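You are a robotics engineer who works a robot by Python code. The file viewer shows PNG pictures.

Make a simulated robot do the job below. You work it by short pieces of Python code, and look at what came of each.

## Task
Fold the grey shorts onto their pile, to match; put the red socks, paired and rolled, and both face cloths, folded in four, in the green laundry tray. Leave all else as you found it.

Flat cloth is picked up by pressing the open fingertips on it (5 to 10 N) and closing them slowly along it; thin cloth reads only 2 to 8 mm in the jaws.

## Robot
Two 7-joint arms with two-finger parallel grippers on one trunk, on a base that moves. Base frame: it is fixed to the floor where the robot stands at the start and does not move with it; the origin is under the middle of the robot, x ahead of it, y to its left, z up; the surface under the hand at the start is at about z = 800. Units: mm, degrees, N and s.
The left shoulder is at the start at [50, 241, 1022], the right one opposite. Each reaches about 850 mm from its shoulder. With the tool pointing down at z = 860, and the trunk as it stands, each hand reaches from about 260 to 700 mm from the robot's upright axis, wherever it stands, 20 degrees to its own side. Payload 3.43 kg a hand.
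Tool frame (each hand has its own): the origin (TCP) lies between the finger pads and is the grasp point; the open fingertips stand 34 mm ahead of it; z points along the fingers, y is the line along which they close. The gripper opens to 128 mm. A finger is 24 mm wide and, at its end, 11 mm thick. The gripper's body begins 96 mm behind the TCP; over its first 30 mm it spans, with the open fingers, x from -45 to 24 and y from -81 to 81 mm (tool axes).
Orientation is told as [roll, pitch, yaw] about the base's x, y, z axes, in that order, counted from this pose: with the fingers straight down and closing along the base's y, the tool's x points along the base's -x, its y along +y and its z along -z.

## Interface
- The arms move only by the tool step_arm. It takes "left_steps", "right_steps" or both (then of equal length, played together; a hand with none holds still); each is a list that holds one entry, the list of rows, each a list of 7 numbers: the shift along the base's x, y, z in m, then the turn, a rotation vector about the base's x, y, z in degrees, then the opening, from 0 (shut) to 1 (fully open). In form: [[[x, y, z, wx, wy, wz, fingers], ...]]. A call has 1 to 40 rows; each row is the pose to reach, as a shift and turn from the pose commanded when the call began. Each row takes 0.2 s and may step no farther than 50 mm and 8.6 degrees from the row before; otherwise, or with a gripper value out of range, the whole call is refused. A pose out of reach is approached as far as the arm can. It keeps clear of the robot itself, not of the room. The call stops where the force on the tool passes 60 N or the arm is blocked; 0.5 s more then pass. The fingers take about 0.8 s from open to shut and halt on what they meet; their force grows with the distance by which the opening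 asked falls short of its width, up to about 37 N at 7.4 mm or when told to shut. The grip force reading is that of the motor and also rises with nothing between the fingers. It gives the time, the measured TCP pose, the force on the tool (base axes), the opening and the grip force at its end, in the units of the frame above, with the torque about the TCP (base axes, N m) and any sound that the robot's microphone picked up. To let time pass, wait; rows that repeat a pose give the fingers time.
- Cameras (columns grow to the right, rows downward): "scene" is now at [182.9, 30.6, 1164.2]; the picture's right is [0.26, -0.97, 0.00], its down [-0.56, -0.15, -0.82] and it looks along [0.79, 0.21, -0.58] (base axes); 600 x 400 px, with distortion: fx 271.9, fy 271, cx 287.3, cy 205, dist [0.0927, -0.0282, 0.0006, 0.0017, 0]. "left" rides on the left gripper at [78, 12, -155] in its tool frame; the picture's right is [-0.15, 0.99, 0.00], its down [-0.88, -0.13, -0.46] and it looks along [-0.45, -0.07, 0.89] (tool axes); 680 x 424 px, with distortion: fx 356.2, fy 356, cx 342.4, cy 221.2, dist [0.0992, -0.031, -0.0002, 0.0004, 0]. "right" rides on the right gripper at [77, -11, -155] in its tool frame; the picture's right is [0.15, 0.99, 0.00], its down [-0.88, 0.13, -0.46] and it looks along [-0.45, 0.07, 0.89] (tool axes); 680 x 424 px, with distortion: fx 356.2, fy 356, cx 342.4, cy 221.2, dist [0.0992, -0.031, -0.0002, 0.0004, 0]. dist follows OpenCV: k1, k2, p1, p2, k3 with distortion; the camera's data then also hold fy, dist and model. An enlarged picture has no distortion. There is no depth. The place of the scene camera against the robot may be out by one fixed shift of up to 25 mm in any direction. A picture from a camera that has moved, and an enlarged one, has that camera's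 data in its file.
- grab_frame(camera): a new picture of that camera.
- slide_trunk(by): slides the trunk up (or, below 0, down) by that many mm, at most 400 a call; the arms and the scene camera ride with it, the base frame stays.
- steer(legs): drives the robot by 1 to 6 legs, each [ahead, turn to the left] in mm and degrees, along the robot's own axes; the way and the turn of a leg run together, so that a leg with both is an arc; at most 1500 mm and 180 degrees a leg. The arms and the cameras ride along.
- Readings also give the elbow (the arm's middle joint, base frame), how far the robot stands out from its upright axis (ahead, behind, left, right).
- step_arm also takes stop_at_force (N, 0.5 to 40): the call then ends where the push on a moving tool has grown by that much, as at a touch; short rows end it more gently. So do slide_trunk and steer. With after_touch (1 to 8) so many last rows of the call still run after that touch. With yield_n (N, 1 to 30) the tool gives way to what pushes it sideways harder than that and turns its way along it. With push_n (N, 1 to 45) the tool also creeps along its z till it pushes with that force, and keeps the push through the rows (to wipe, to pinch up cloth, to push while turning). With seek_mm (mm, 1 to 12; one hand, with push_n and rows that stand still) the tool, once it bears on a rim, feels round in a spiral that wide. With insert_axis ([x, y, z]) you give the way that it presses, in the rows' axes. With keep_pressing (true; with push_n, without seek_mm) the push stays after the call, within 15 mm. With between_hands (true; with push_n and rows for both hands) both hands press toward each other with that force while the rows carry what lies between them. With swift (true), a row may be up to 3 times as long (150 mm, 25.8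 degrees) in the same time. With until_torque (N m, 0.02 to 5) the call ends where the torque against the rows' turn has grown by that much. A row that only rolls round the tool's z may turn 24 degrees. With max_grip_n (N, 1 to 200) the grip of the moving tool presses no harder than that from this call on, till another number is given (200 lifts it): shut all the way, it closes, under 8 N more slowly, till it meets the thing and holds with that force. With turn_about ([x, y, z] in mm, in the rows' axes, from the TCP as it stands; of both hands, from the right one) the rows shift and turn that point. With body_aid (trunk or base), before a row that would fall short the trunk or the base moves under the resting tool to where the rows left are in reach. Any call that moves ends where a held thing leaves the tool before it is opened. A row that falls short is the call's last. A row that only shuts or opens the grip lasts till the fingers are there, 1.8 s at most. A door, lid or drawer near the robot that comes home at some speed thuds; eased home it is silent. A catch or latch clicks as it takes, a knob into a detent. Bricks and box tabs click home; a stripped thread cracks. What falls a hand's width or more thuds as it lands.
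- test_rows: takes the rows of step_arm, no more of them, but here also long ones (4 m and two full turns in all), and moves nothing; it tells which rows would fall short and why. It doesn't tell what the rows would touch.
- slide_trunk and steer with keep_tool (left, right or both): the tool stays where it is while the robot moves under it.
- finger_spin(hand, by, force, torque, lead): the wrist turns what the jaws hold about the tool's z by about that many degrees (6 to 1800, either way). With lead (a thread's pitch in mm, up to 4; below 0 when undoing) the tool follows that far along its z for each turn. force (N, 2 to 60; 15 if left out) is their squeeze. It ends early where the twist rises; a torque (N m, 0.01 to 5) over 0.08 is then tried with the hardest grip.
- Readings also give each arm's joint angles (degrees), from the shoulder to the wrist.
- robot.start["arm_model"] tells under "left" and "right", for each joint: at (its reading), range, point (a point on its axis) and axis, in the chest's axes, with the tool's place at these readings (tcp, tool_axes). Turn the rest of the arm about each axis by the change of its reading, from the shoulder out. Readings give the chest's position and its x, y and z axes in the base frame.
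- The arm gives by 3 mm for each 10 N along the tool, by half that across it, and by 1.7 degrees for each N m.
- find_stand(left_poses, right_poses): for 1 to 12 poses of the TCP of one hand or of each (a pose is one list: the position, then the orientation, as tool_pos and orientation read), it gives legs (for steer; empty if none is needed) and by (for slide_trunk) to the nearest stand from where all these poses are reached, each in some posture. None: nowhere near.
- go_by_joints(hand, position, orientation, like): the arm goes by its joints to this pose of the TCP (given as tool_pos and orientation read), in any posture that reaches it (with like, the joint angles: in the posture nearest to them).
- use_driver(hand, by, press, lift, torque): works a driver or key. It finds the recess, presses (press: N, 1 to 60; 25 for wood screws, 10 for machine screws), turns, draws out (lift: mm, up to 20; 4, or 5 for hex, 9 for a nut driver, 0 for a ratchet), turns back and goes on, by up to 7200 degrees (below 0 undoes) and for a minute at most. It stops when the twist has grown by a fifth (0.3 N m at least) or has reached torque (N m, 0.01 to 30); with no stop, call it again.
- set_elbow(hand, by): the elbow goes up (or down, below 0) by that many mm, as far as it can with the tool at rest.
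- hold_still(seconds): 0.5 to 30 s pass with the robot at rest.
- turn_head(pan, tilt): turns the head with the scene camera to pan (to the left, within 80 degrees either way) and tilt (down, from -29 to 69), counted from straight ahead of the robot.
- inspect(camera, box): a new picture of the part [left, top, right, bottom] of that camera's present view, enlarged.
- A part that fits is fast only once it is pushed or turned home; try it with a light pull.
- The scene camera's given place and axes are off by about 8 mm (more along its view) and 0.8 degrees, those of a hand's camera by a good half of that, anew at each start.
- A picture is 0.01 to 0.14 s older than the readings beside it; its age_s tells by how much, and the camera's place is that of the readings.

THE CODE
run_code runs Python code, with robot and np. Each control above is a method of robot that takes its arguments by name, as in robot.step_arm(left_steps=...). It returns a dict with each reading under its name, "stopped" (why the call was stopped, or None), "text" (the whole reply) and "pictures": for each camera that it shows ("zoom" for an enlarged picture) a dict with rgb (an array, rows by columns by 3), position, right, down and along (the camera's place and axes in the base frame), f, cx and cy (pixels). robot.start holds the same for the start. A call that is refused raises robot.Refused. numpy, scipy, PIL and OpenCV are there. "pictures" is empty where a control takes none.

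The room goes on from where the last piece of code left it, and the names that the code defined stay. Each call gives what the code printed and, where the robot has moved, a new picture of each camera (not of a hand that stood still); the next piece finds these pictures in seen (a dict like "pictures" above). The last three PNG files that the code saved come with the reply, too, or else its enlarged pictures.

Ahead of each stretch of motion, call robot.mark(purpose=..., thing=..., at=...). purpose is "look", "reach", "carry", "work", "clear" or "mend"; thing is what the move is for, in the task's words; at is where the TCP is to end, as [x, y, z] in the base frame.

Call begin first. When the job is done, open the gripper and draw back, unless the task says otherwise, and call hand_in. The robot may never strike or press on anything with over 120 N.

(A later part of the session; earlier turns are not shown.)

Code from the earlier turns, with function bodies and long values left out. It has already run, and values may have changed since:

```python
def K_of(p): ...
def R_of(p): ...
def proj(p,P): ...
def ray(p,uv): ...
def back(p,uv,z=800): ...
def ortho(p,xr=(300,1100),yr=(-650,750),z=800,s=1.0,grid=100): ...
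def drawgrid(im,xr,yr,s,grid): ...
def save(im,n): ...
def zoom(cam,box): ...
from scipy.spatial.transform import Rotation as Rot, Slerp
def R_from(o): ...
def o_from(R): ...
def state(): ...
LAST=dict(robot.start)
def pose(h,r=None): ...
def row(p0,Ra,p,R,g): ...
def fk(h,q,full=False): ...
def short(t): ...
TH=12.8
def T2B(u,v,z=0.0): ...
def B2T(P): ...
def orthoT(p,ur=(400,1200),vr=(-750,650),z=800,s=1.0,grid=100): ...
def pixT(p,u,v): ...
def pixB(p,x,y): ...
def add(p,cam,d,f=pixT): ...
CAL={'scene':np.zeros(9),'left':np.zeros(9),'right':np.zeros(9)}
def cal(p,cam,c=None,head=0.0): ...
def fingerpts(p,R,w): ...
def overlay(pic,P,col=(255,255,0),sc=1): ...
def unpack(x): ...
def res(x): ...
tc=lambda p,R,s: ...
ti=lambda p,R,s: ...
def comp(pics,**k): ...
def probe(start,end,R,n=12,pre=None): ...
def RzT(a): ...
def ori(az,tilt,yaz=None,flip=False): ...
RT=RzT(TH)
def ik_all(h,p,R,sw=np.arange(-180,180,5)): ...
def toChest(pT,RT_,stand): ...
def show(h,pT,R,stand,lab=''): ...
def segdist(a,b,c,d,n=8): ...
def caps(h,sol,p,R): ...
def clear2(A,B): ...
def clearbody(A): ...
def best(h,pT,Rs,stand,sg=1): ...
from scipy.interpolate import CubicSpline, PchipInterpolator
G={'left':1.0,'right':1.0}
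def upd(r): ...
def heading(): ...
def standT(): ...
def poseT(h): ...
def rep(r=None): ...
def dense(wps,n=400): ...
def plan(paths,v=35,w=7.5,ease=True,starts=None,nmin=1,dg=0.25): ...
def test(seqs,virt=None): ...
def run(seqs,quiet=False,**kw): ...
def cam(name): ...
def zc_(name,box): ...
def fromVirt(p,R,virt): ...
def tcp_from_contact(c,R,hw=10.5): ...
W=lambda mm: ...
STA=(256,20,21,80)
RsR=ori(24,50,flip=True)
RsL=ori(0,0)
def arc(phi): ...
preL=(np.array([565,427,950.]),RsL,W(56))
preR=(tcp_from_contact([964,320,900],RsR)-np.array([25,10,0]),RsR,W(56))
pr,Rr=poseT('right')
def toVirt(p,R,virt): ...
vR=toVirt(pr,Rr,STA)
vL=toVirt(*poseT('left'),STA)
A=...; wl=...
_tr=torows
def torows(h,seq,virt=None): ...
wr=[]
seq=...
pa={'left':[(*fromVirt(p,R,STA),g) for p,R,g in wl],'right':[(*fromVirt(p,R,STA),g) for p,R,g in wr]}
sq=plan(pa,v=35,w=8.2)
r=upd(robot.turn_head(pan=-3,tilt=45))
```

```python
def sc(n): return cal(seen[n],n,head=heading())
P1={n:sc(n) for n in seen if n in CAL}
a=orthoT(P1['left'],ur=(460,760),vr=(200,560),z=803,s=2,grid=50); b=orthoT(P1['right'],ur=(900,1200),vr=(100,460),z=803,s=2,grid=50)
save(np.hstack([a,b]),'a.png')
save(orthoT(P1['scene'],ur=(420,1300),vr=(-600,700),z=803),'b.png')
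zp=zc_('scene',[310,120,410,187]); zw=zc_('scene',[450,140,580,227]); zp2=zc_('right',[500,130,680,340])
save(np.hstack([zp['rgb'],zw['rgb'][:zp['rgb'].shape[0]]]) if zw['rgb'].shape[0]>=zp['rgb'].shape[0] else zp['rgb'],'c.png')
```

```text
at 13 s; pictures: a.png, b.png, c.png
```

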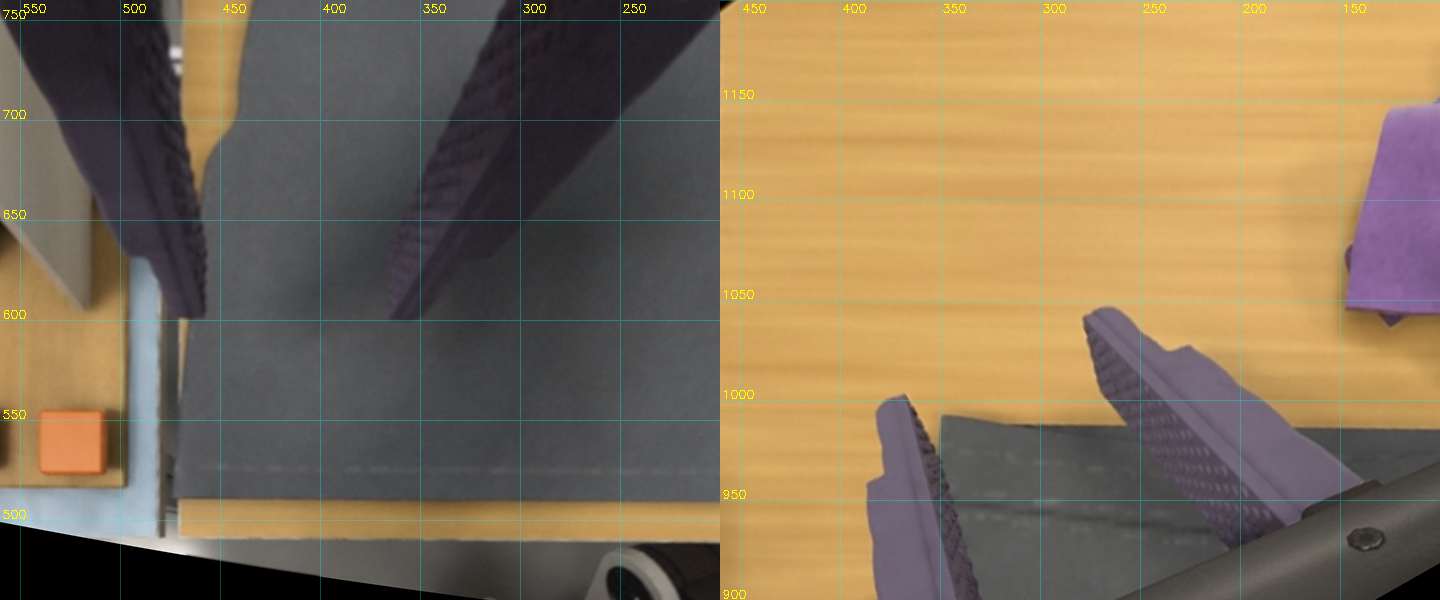

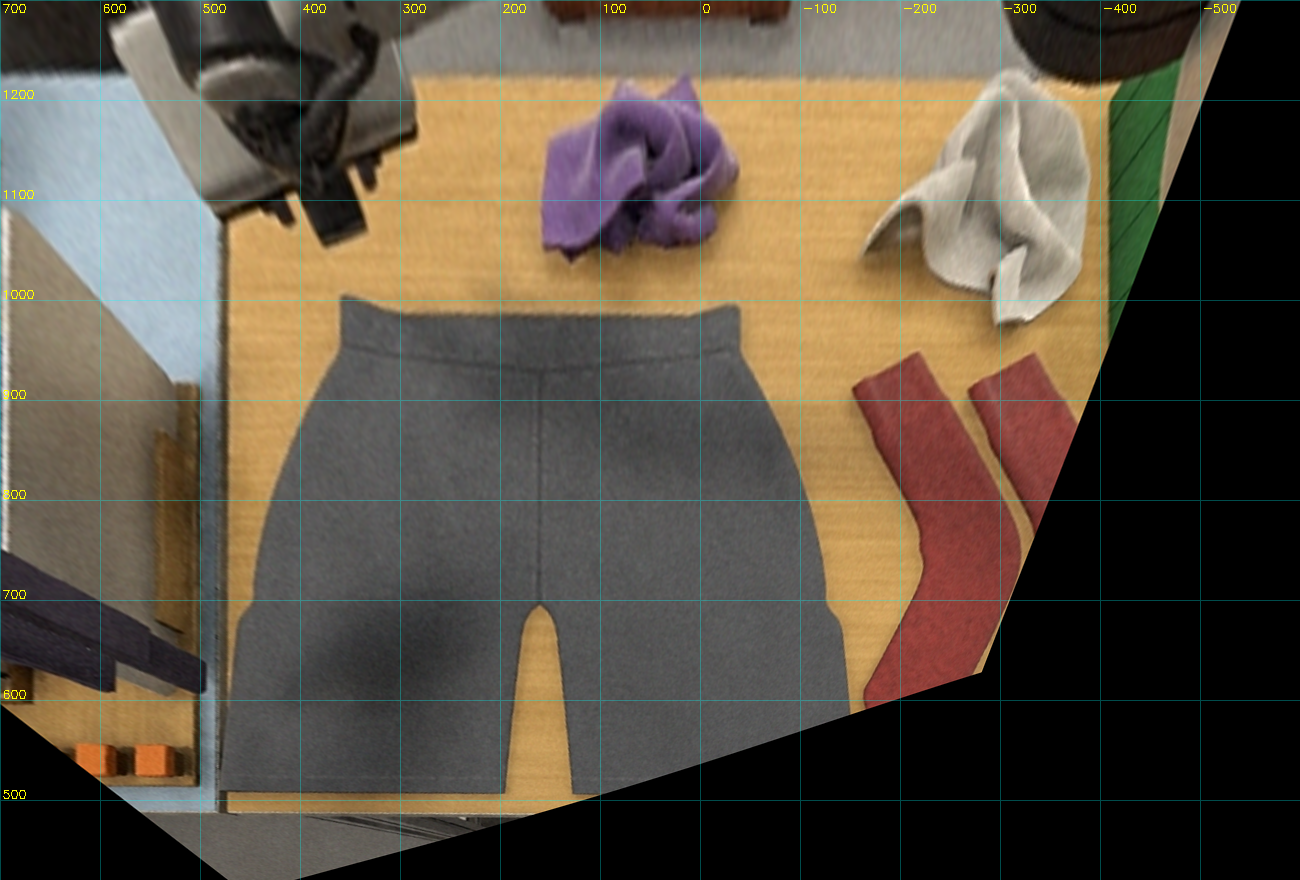

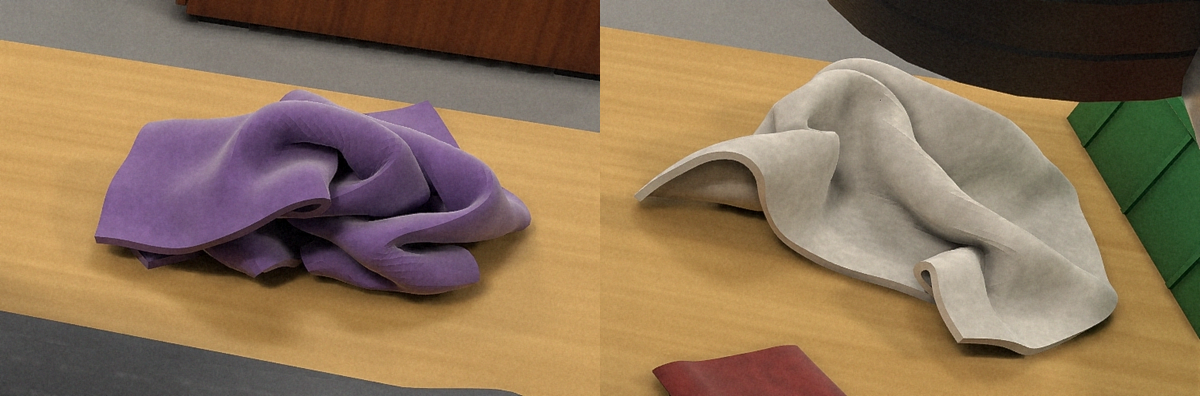

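```python
cL=np.array([562,426,809.]); cR=np.array([962,314,809.])
robot.mark(purpose='reach',thing='grey shorts, left side seam',at=[float(x) for x in RT@(cL+[0,0,28])])
sq=plan({'left':[(tcp_from_contact(cL,RsL),RsL,W(56))],'right':[(tcp_from_contact(cR,RsR),RsR,W(56))]},v=30)
r=run(sq)
def hold(hs,n,g=None): return {h:[(*poseT(h),G[h] if g is None else g)]*n for h in hs}
try:
    r=run(hold(('left','right'),6),push_n=7,insert_axis=[0,0,-1])
except robot.Refused as e: print('refused',e)
```

```text
t=14.8 stand=[259.7  18.2  20.6  80.1]
  left tcp [562.3 425.9 843.1] tip [562.3 425.9 809.1] tilt 0 az 0 yaz 90 F [ 0.8  0.1 -1.2] w 56.0 gf 0.0 q [105, 58, -113, 111, -86, 78, -149]
  right tcp [943.8 306.6 838.6] tip [967.7 317.2 816.8] tilt 50 az 24 yaz -66 F [-0.7  0.2 -0.3] w 57.0 gf 0.0 q [89, -10, -121, 41, -119, 41, 75]
  TEXT: ["left joints allow a turn about the tool's z of: [20.0, -320.0]", "right joints allow a turn about the tool's z of: [120.0, -250.0]"]
t=16.2 stand=[259.7  18.2  20.6  80.2]
  left tcp [562.2 425.5 836.1] tip [562.4 425.6 802.1] tilt 0 az 26 yaz 90 F [-0.2  2.   7.1] w 56.0 gf 0.0 q [104, 58, -113, 111, -87, 77, -149]
  right tcp [944.5 306.1 833.6] tip [968.4 316.7 812. ] tilt 50 az 24 yaz -66 F [-1.1 -1.9  7.4] w 55.9 gf 0.1 q [88, -10, -122, 40, -119, 41, 76]
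  TEXT: ["left joints allow a turn about the tool's z of: [20.0, -320.0]", "right joints allow a turn about the tool's z of: [120.0, -250.0]"]
at 16 s; pictures: scene, right, left
```

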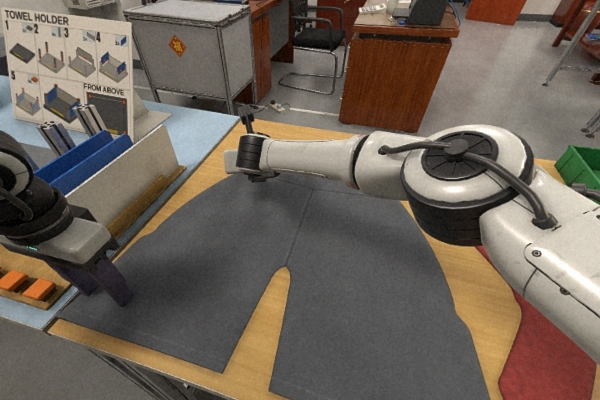

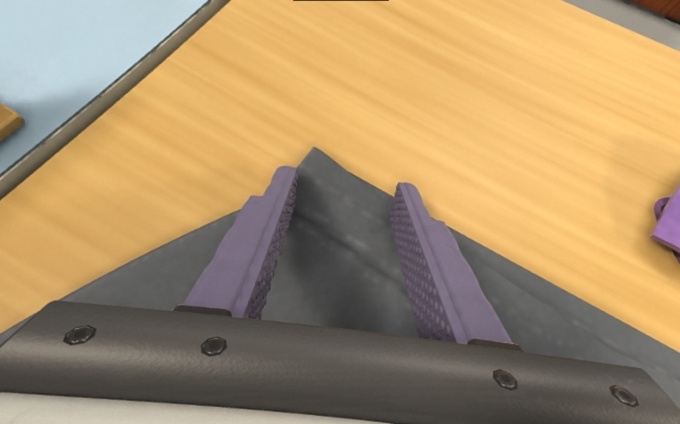

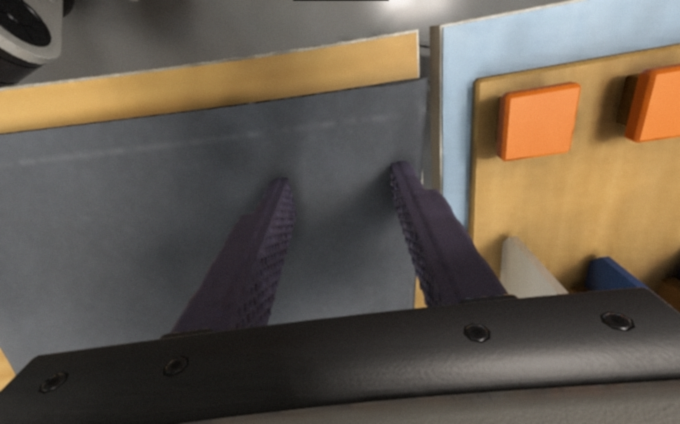

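```python
def pinch(dirs,push=7,step=4.5,wend=6,**kw):
    """dirs: {hand: unit table vector along which the TCP follows the closing (or zero)}"""
    w0=max(G[h] for h in dirs)*128
    n=max(2,int(np.ceil((w0-14)/step))); sq={}
    for h,d in dirs.items():
        p,R=poseT(h); w=G[h]*128; ws=list(np.linspace(w,14,n+1)[1:]); d=np.asarray(d,float)
        s=[(p+d*(w-x)/2,R,W(x)) for x in ws]+[(p+d*(w-wend)/2,R,0)]*4
        sq[h]=s
    return run(sq,push_n=push,insert_axis=[0,0,-1],**kw)
robot.mark(purpose='work',thing='grey shorts, pinch the left side seam',at=[float(x) for x in RT@np.array([562,401,836])])
yR=poseT('right')[1][:,1]
r=pinch({'left':[0,-1,0],'right':[yR[0],yR[1],0]})
```

```text
t=19.2 stand=[259.7  18.3  20.6  80.2]
  left tcp [564.3 401.2 836.3] tip [564.7 401.2 802.3] tilt 1 az 0 yaz 90 F [2.7 1.5 7. ] w 6.9 gf 10.4 q [103, 55, -112, 113, -88, 76, -144]
  right tcp [951.2 286.5 833.8] tip [974.8 297.6 812. ] tilt 50 az 25 yaz -65 F [-5.7  3.7  6.9] w 6.4 gf 9.0 q [90, -5, -122, 47, -121, 40, 78]
  TEXT: ["left joints allow a turn about the tool's z of: [20.0, -310.0]", "right joints allow a turn about the tool's z of: [120.0, -250.0]"]
at 19 s; pictures: scene, right, left
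```

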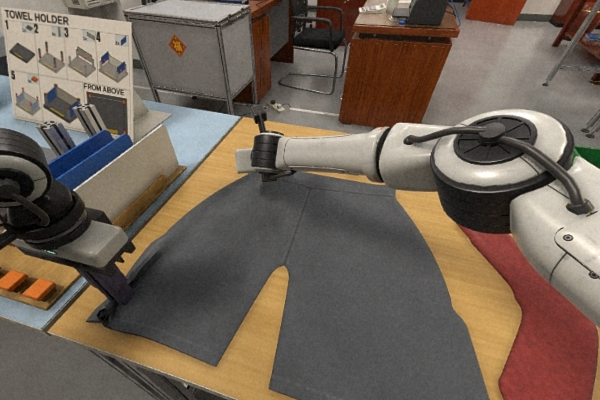

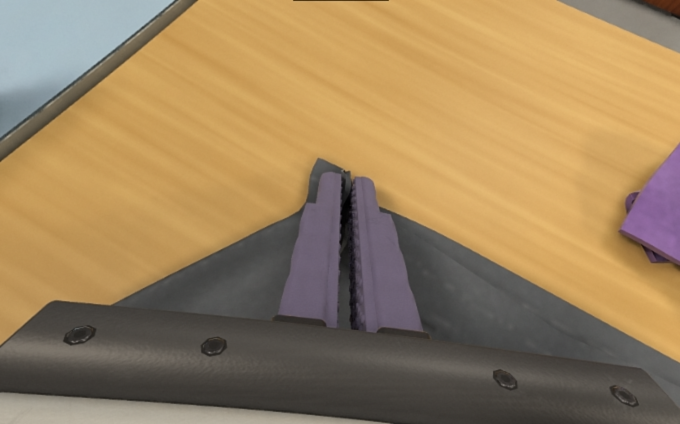

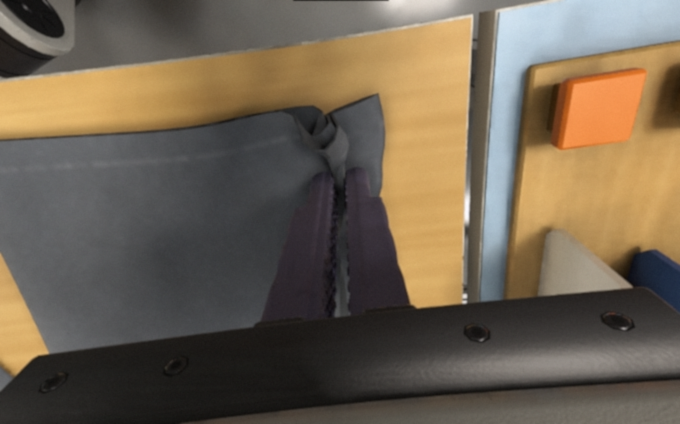

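```python
def arc(phi):
    f=phi/180; s=np.sin(np.radians(phi)); c=np.cos(np.radians(phi))
    RL=ori(-90,20*np.clip((f-0.35)/0.65,0,1),90); RR=ori(24*(1-f),50-10*f,flip=True)
    cl=[564,162+239*c,803+0.88*240*s+12*f]; cr=[968,162+133*c,804+0.88*136*s+12*f]
    return (np.array(cl)-34*RL[:,2],RL,0),(tcp_from_contact(cr,RR),RR,0)
A=[arc(p) for p in np.linspace(15,165,11)]
sq=plan({'left':[a[0] for a in A],'right':[a[1] for a in A]},v=24)
print(len(sq['left']),test(sq))
robot.mark(purpose='work',thing='grey shorts, fold leg onto leg',at=[float(x) for x in RT@A[-1][0][0]])
r=run(sq)
```

```text
29 every row is in reach
t=25.4 stand=[259.7  18.2  20.6  80.5]
  left tcp [562.4 -59.2 895.8] tip [562.1 -69.3 863.3] tilt 17 az -92 yaz 89 F [ 1.9  1.1 -0.2] w 6.3 gf 9.4 q [111, -10, -102, 100, -68, 55, -98]
  right tcp [956.8  29.3 873.4] tip [978.9  29.4 847.6] tilt 41 az 0 yaz -89 F [-1.6 -0.7 -0.2] w 5.5 gf 5.8 q [107, 29, -125, 87, -118, 58, 91]
  TEXT: ["left joints allow a turn about the tool's z of: [70.0, -100.0]", "right joints allow a turn about the tool's z of: [90.0, -270.0]"]
at 26 s; pictures: scene, right, left
```

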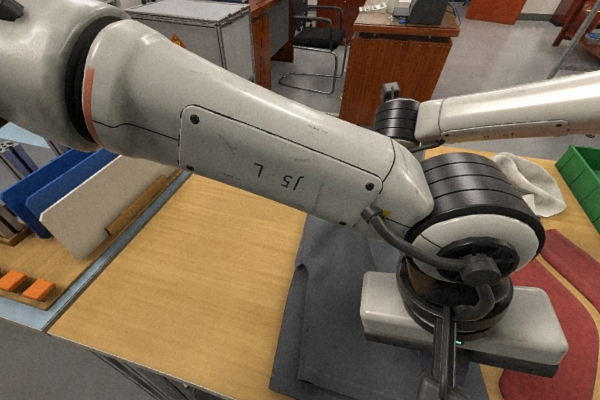

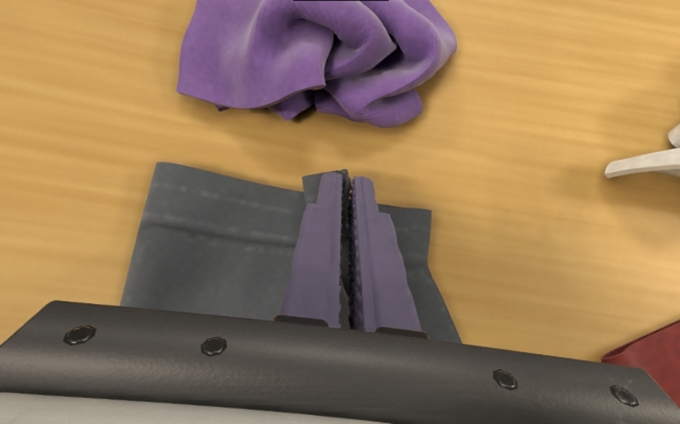

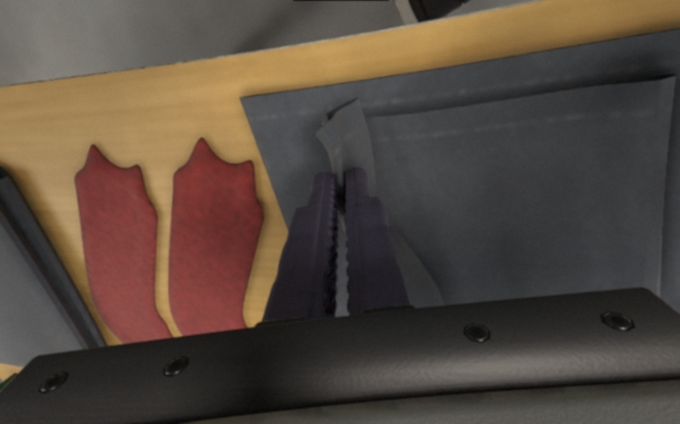

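```python
P1={n:sc(n) for n in seen if n in CAL}
a=orthoT(P1['left'],ur=(460,760),vr=(-200,200),z=808,s=1.8,grid=50); b=orthoT(P1['right'],ur=(800,1100),vr=(-200,200),z=808,s=1.8,grid=50)
save(np.hstack([a,b]),'a.png')
save(orthoT(P1['scene'],ur=(460,1050),vr=(-200,300),z=808,s=1.5,grid=50),'b.png')
save(zc_('scene',[250,200,430,400])['rgb'],'c.png')
```

```text
at 26 s; pictures: a.png, b.png, c.png
```

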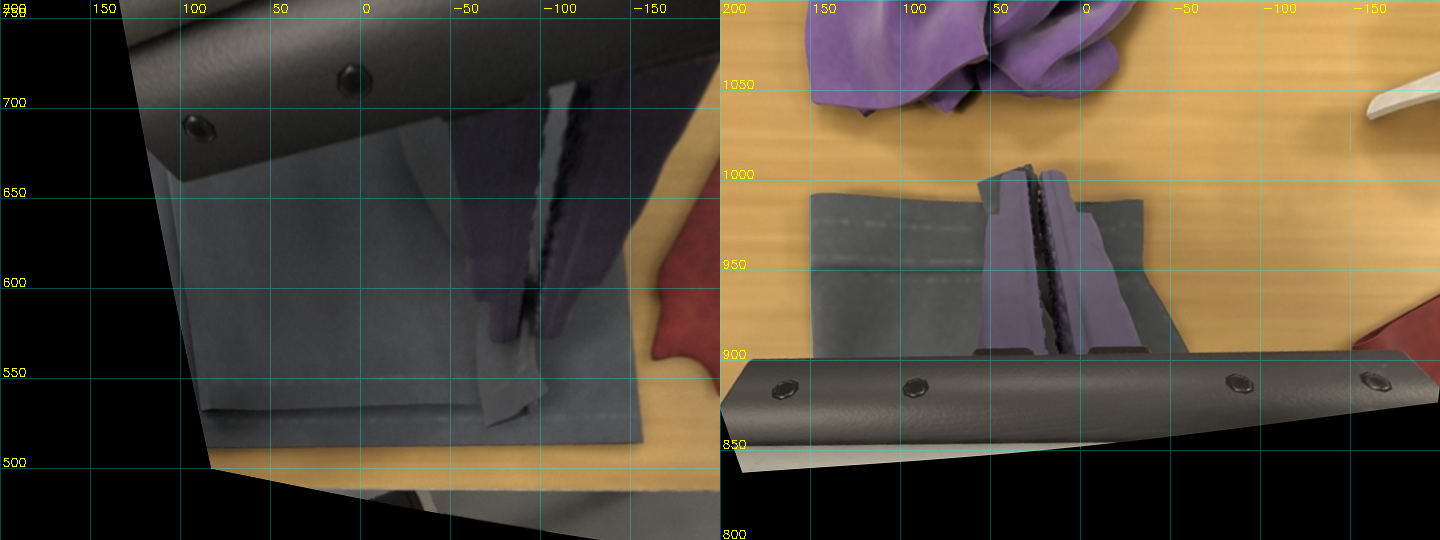

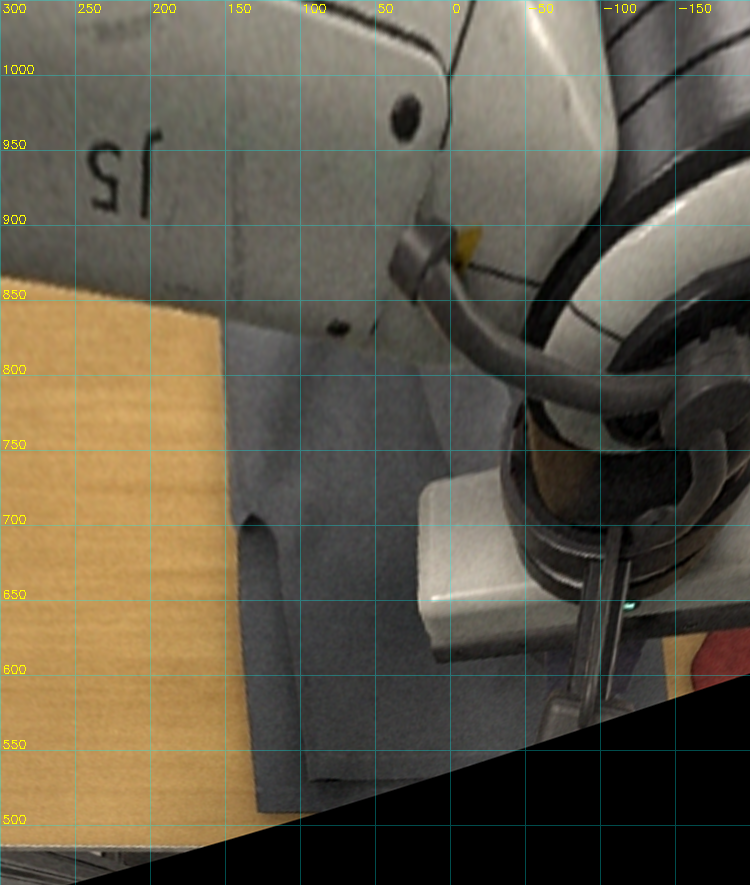

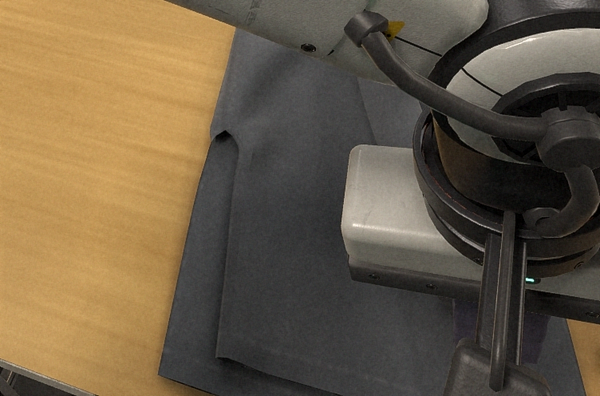

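```python
def LR(cl,cr,tl,tr=42,azr=5):
    RL=ori(-90,tl,90); RR=ori(azr,tr,flip=True)
    return (np.array(cl,float)-34*RL[:,2],RL,0),(tcp_from_contact(cr,RR),RR,0)
A=[LR([562,30,960],[968,85,895],10),LR([560,132,1028],[968,138,935],3,45,10)]
sq=plan({'left':[a[0] for a in A],'right':[a[1] for a in A]},v=24)
print(len(sq['left']),test(sq))
robot.mark(purpose='mend',thing='grey shorts, line up the legs',at=[float(x) for x in RT@A[-1][0][0]])
r=run(sq)
save(zc_('scene',[200,200,440,400])['rgb'],'c.png')
```

```text
13 every row is in reach
t=28.6 stand=[259.7  18.2  20.6  80. ]
  left tcp [ 559.1  133.7 1062.3] tip [ 559.   131.9 1028.3] tilt 3 az -92 yaz 90 F [ 1.  -0.2 -1.8] w 6.2 gf 8.1 q [127, 17, -92, 104, -52, 88, -114]
  right tcp [951.7 135.6 966.6] tip [975.3 139.8 942.5] tilt 45 az 10 yaz -80 F [-0.2  0.5 -1.3] w 5.5 gf 6.2 q [112, 18, -118, 79, -111, 60, 82]
  TEXT: ["left joints allow a turn about the tool's z of: [70.0, -330.0]", "right joints allow a turn about the tool's z of: [100.0, -250.0]"]
at 29 s; pictures: scene, right, left, c.png
```

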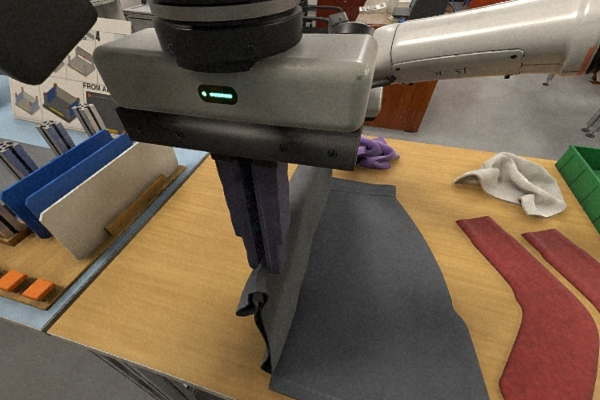

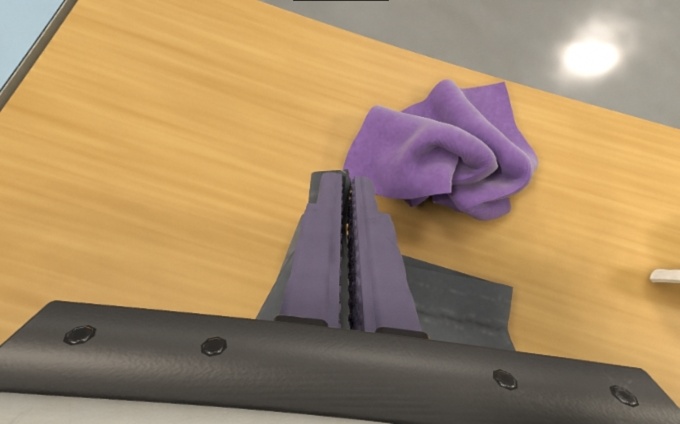

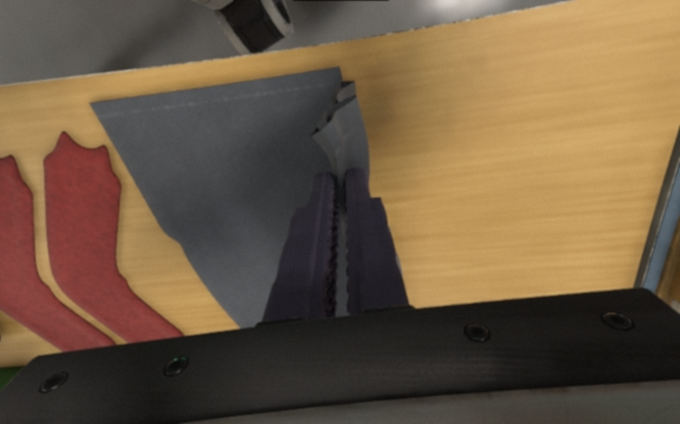

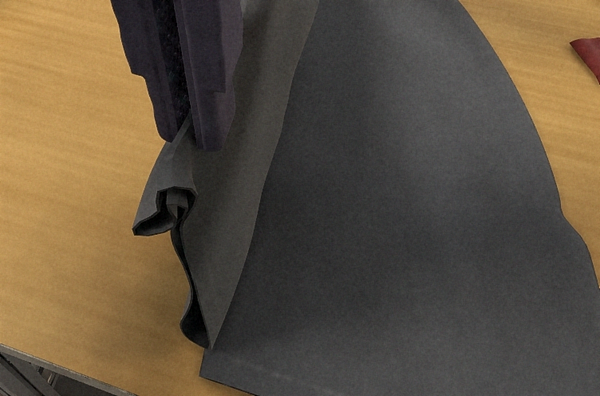

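```python
A=[LR([558,116,1006],[966,126,922],4,45,9),LR([560,20,906],[967,76,868],10,43,5),LR([562,-78,820],[968,24,817],15,41,0)]
sq=plan({'left':[a[0] for a in A],'right':[a[1] for a in A]},v=20)
print(len(sq['left']),test(sq))
robot.mark(purpose='work',thing='grey shorts, fold leg onto leg',at=[float(x) for x in RT@A[-1][0][0]])
r=run(sq)
P1={n:cam(n) for n in CAL}
a=orthoT(P1['left'],ur=(460,760),vr=(-200,200),z=808,s=1.8,grid=50); b=orthoT(P1['right'],ur=(800,1100),vr=(-200,200),z=808,s=1.8,grid=50)
save(np.hstack([a,b]),'a.png')
save(orthoT(P1['scene'],ur=(460,1050),vr=(-200,300),z=808,s=1.5,grid=50),'b.png')
```

```text
16 every row is in reach
t=34.3 stand=[259.7  18.3  20.6  79.9]
  left tcp [562.7 -69.2 852.9] tip [562.9 -77.9 820. ] tilt 15 az -89 yaz 90 F [2.2 1.1 0.4] w 6.3 gf 8.3 q [108, -14, -106, 97, -74, 54, -94]
  right tcp [953.3  24.2 849.3] tip [975.6  24.4 823.6] tilt 41 az 0 yaz -90 F [-1.4  0.8  0.6] w 5.5 gf 5.6 q [103, 30, -124, 88, -123, 59, 95]
  TEXT: ["left joints allow a turn about the tool's z of: [80.0, -50.0]", "right joints allow a turn about the tool's z of: [110.0, -270.0]"]
at 35 s; pictures: scene, right, left, a.png, b.png
```

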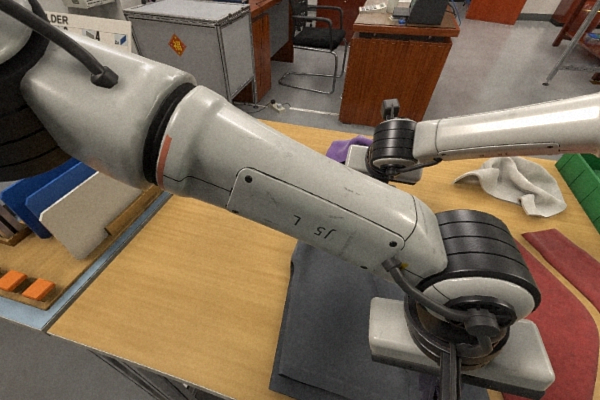

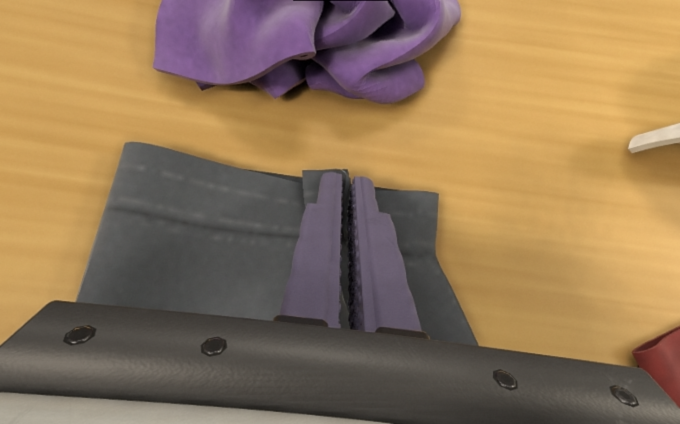

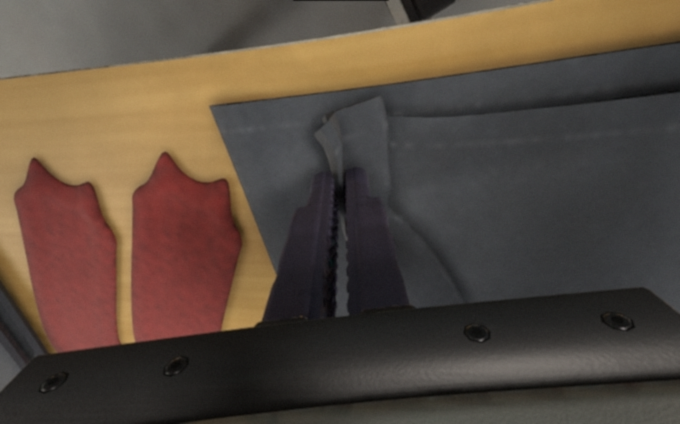

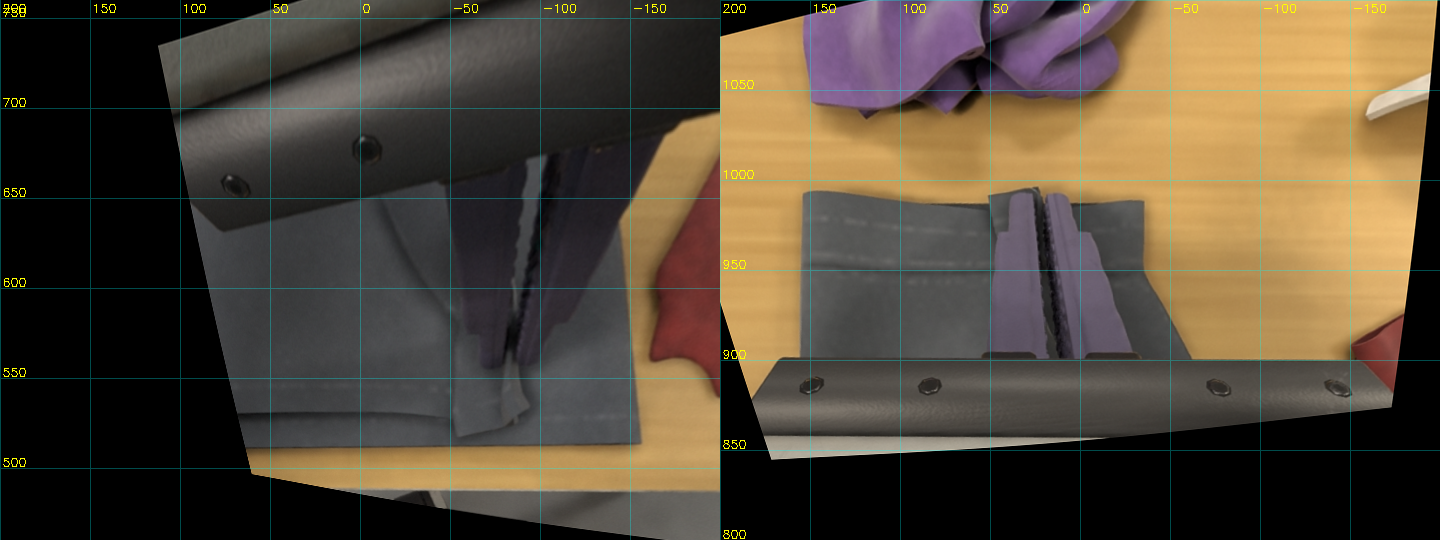

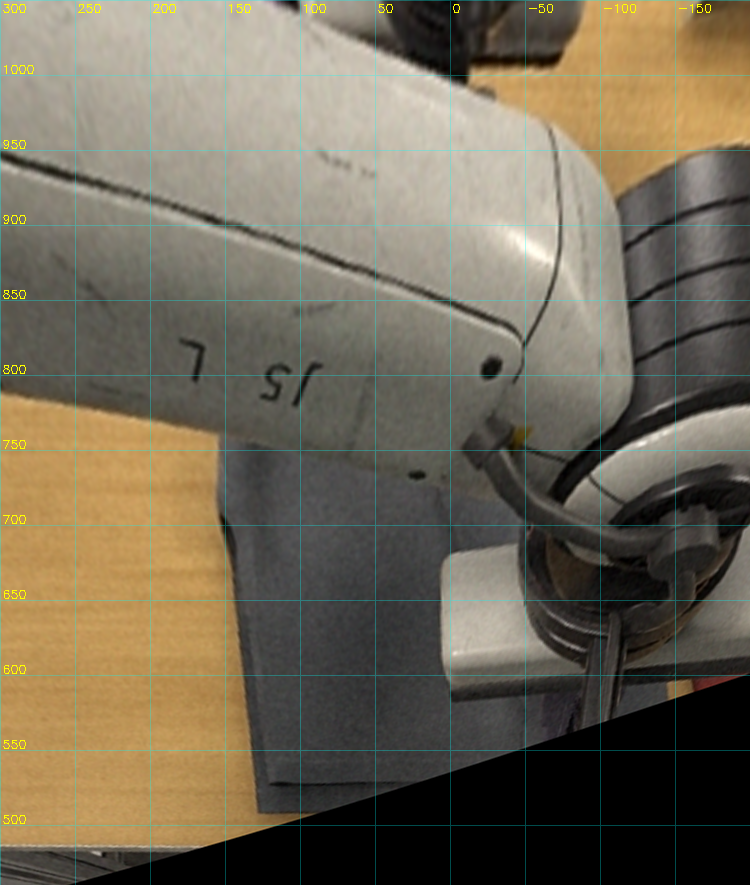

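```python
a=LR([562,-80,819],[968,22,813],12,41,0)
robot.mark(purpose='clear',thing='grey shorts',at=[float(x) for x in RT@a[0][0]])
sq={'left':[(a[0][0],a[0][1],W(x)) for x in (16,30,42,42)],'right':[(a[1][0],a[1][1],W(x)) for x in (16,30,42,42)]}
r=run(sq)
```

```text
t=35.9 stand=[259.7  18.3  20.6  80.4]
  left tcp [561.9 -73.2 852.6] tip [561.7 -80.6 819.4] tilt 13 az -92 yaz 90 F [ 1.1 -0.1  0.2] w 42.1 gf 0.1 q [107, -17, -105, 94, -73, 57, -95]
  right tcp [954.2  21.7 845.9] tip [976.6  21.5 820.3] tilt 41 az -1 yaz -90 F [ 0.3 -0.5  0.8] w 41.4 gf 0.1 q [103, 30, -124, 88, -123, 59, 96]
  TEXT: ["left joints allow a turn about the tool's z of: [80.0, -10.0]", "right joints allow a turn about the tool's z of: [110.0, -270.0]"]
at 36 s; pictures: scene, right, left
```

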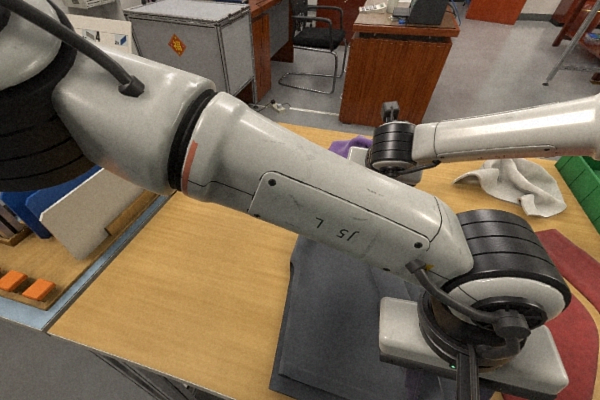

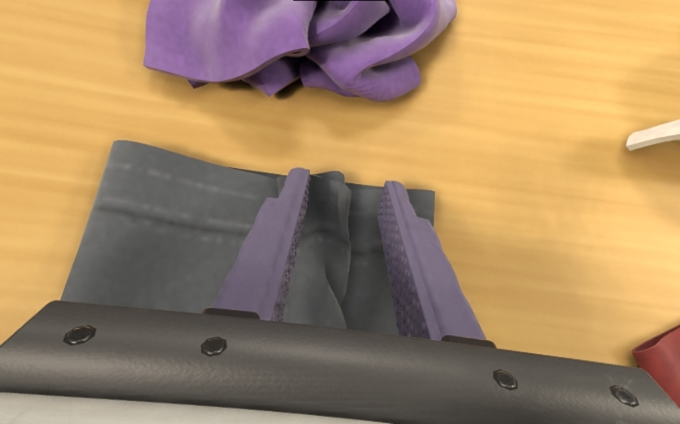

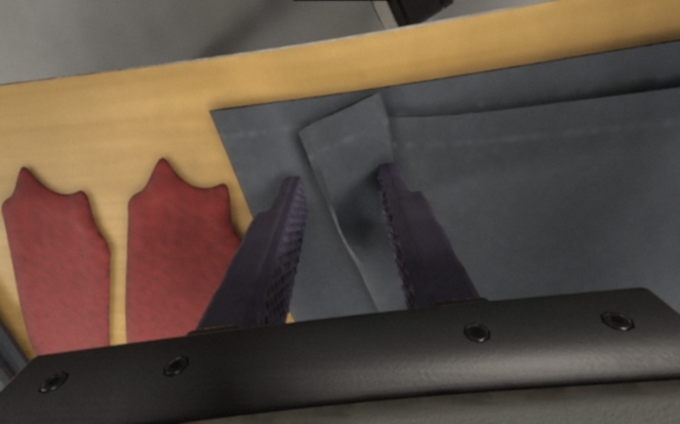

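```python
def Lf(u,v,z,t,w=42):
    R=ori(-90,t,90); return (np.array([u,v,z])-R[:,1]*(w/2+9)-34*R[:,2],R,W(w))
def Rf(u,v,z,w=42):
    R=ori(0,41,flip=True); return (tcp_from_contact([u,v-(w/2+5),z],R),R,W(w))
pa={'left':[Lf(562,-53,808,13),Lf(562,-95,808,22),Lf(562,-135,809,31),Lf(562,-150,835,34)],
    'right':[Rf(966,46,808),Rf(966,10,808),Rf(966,-25,809),Rf(966,-40,835)]}
sq=plan(pa,v=10,w=4); print(len(sq['left']),test(sq))
robot.mark(purpose='work',thing='grey shorts, smooth the turned-back seam',at=[float(x) for x in RT@pa['left'][-1][0]])
if 'every row' in test(sq): r=run(sq)
```

```text
13 every row is in reach
t=38.9 stand=[259.7  18.3  20.6  80.8]
  left tcp [ 562.2 -155.7  880. ] tip [ 562.2 -174.4  851.6] tilt 33 az -90 yaz 90 F [1.7 1.2 0.4] w 42.1 gf 0.2 q [100, -16, -102, 94, -79, 42, -93]
  right tcp [951.5 -65.5 866.8] tip [973.9 -65.3 841.2] tilt 41 az 1 yaz -90 F [ 0.6 -0.9 -2.2] w 41.4 gf 0.0 q [106, 47, -123, 99, -127, 58, 88]
  TEXT: ["left joints allow a turn about the tool's z of: [80.0, -60.0]", "right joints allow a turn about the tool's z of: [90.0, -270.0]"]
at 39 s; pictures: scene, right, left
```

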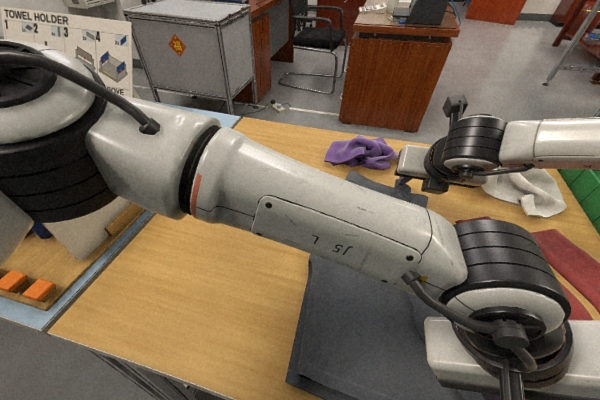

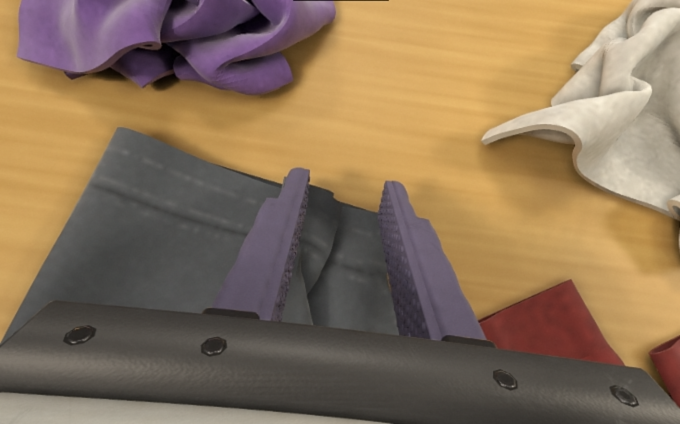

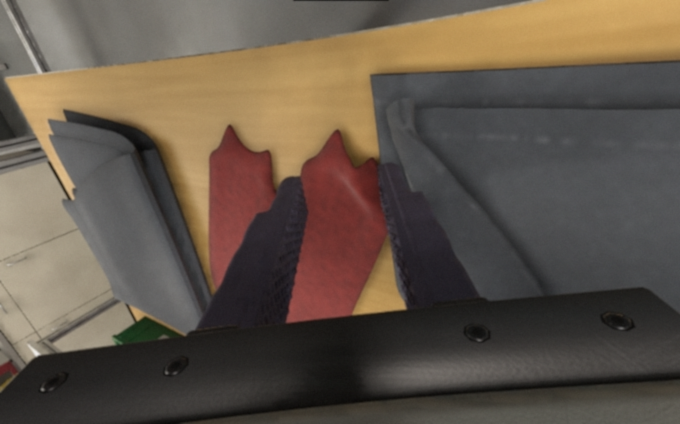

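```python
pa={'left':[(np.array([590,-60,950.]),ori(-90,18,110),W(50)),(np.array([680,200,960.]),ori(0,0,180),W(70))]}
sq=plan(pa,v=40); print(len(sq['left']),test(sq))
robot.mark(purpose='clear',thing='grey shorts',at=[float(x) for x in RT@pa['left'][-1][0]])
r=run(sq)
r=upd(robot.turn_head(pan=-22,tilt=50))
P1={n:cam(n) for n in CAL}
save(orthoT(P1['scene'],ur=(460,1100),vr=(-450,300),z=808,s=1.5,grid=50),'b.png')
save(zc_('scene',[180,80,480,380])['rgb'],'c.png')
```

```text
15 every row is in reach
t=42.3 stand=[259.7  18.3  20.6  80.7]
  left tcp [679.5 200.6 959.7] tip [679.7 200.6 925.7] tilt 0 az -19 yaz 180 F [ 0.6  0.4 -0.3] w 69.2 gf 0.0 q [121, 12, -114, 87, -58, 76, -45]
  right tcp [951.5 -66.  867.1] tip [973.9 -65.7 841.5] tilt 41 az 1 yaz -90 F [ 0.2 -0.9 -1.5] w 41.4 gf 0.0 q [106, 47, -123, 99, -127, 58, 88]
  TEXT: ["left joints allow a turn about the tool's z of: [130.0, -240.0]"]
at 43 s; pictures: scene, left, b.png, c.png
```

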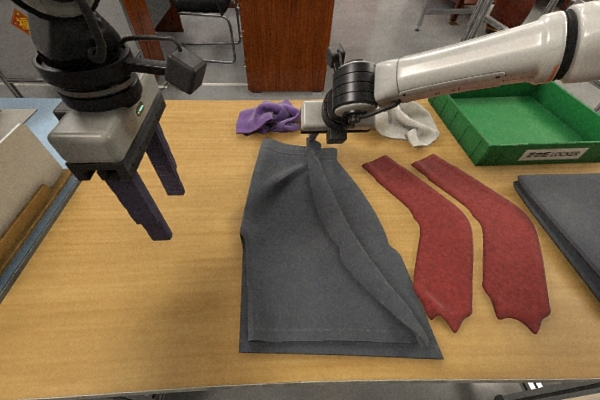

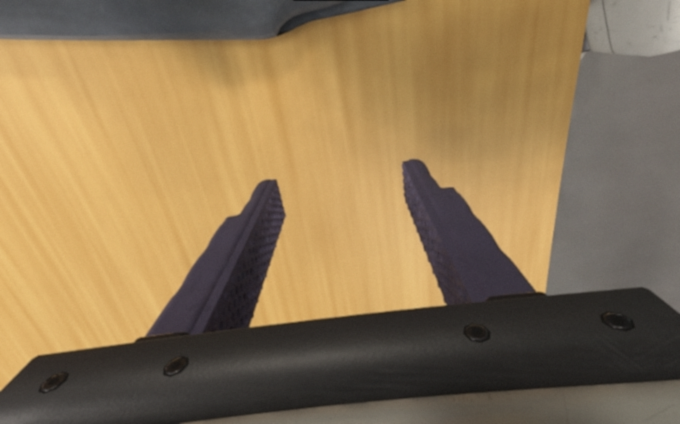

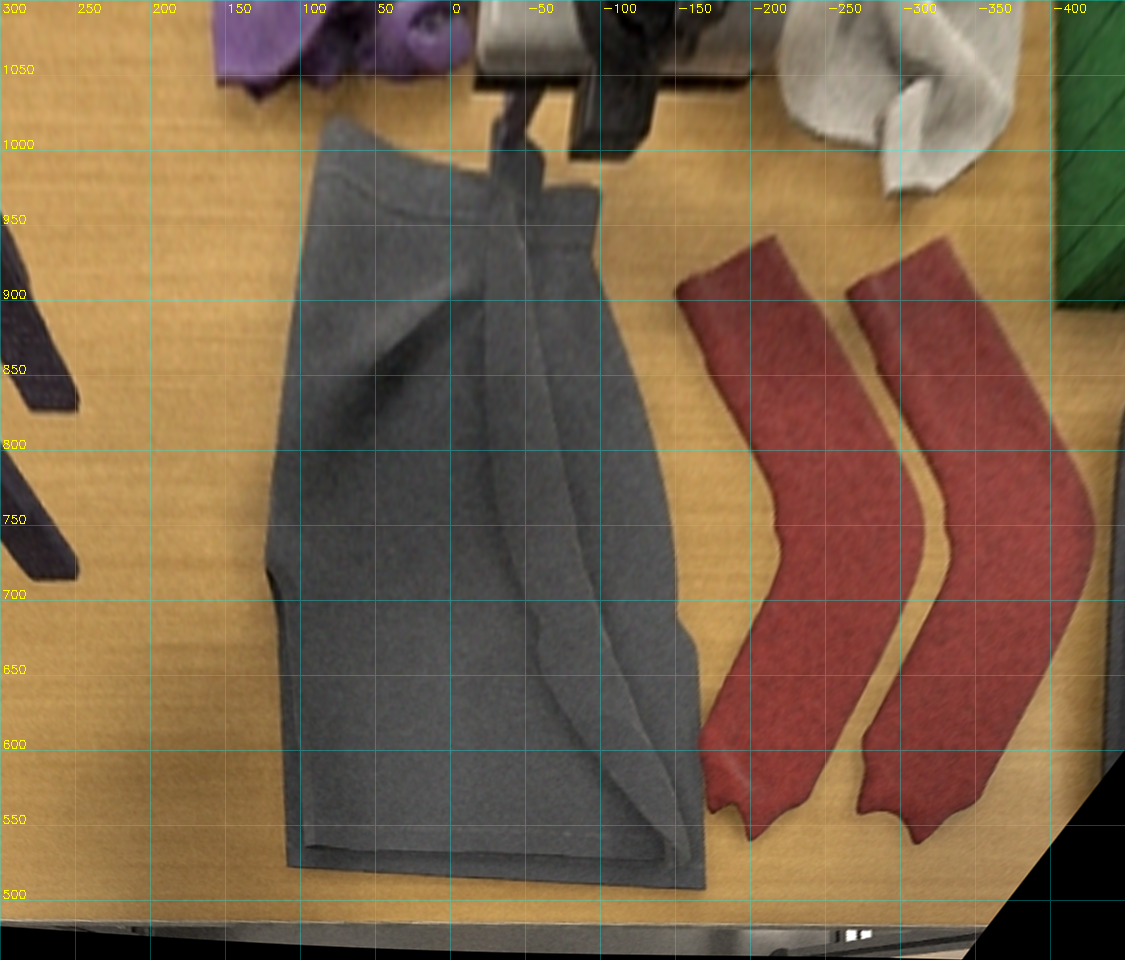

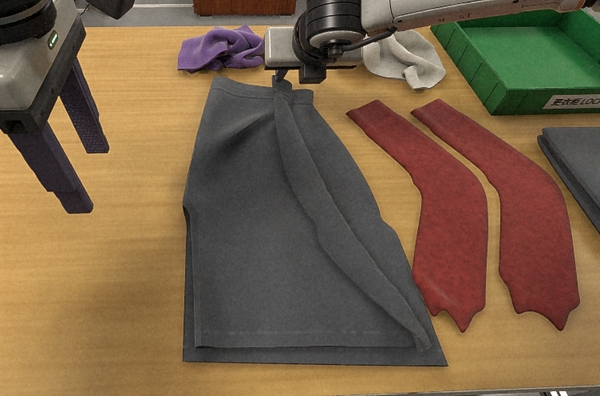

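```python
save(zc_('scene',[270,110,370,177])['rgb'],'a.png')
save(zc_('right',[200,110,480,340])['rgb'],'b.png')
save(zc_('scene',[320,210,470,370])['rgb'],'c.png')
```

```text
at 43 s; pictures: a.png, b.png, c.png
```

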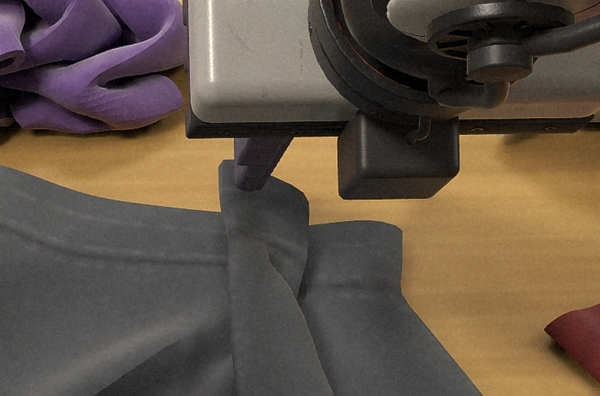

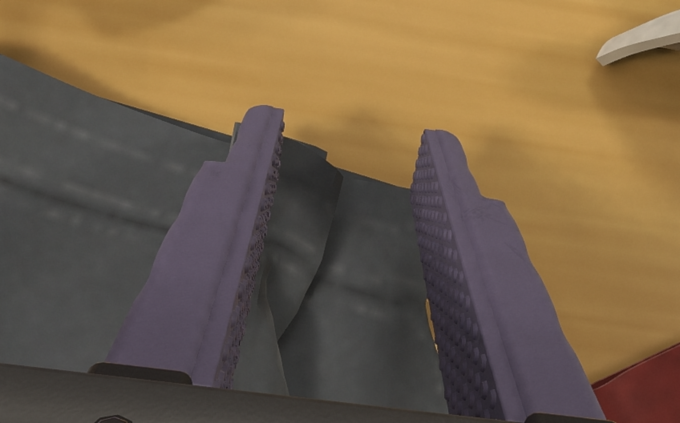

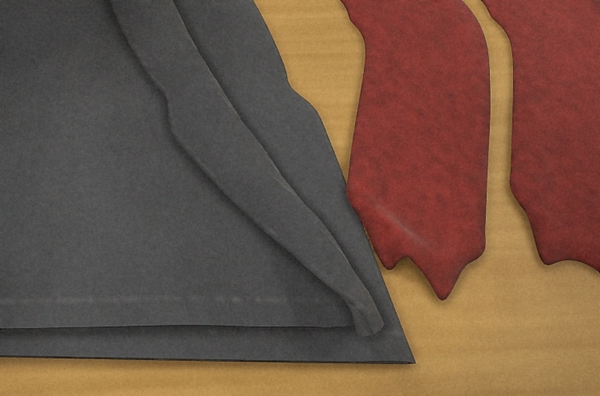

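```python
RLp=ori(-93,20,177)
cLp=np.array([738,100,812.])
pR,RR=poseT('right')
pa={'left':[(tcp_from_contact(cLp+[-10,25,50],RLp),RLp,W(56)),(tcp_from_contact(cLp,RLp),RLp,W(56))],
    'right':[(pR+[-5,-8,35],RR,W(50)),(pR+[-30,-15,75],ori(0,36,80,flip=True),W(70))]}
sq=plan(pa,v=25); print(len(sq['left']),test(sq))
RRs=ori(0,0,-167)
print(test({'left':[pa['left'][-1]]*3,'right':[pa['right'][-1],(np.array([756,-20,840.]),RRs,1),(np.array([786,-150,840.]),RRs,1)]}))
robot.mark(purpose='reach',thing='grey shorts, hold down at the cross fold',at=[float(x) for x in RT@pa['left'][-1][0]])
r=run(sq)
r=run(hold(('left',),5),push_n=8,insert_axis=[0,0,-1],keep_pressing=True)
```

```text
9 every row is in reach
every row is in reach
t=45.9 stand=[259.7  18.3  20.6  80.2]
  left tcp [738.2 101.9 847.9] tip [737.7  90.3 816. ] tilt 20 az -92 yaz 177 F [1.1 0.8 0. ] w 55.2 gf 0.1 q [99, 2, -111, 69, -56, 62, -58]
  right tcp [921.4 -80.9 942.2] tip [941.2 -81.1 914.6] tilt 36 az -0 yaz -97 F [ 1.1  0.5 -0.1] w 70.6 gf 0.1 q [116, 52, -118, 104, -112, 68, 85]
  TEXT: ["left joints allow a turn about the tool's z of: [120.0, -250.0]", "right joints allow a turn about the tool's z of: [90.0, -260.0]"]
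t=47.3 stand=[259.7  18.3  20.6  80.2]
  left tcp [738.6 102.1 839.9] tip [738.1  90.4 808. ] tilt 20 az -92 yaz 177 F [-0.8  1.4  7.6] w 55.2 gf 0.0 q [98, 2, -111, 68, -57, 62, -58]
  right tcp [921.  -80.8 942.5] tip [940.9 -80.9 914.9] tilt 36 az -0 yaz -97 F [ 1.1  0.4 -0.1] w 70.6 gf 0.0 q [116, 52, -119, 104, -112, 68, 85]
  TEXT: ["left joints allow a turn about the tool's z of: [120.0, -250.0]"]
at 47 s; pictures: scene, right, left
```

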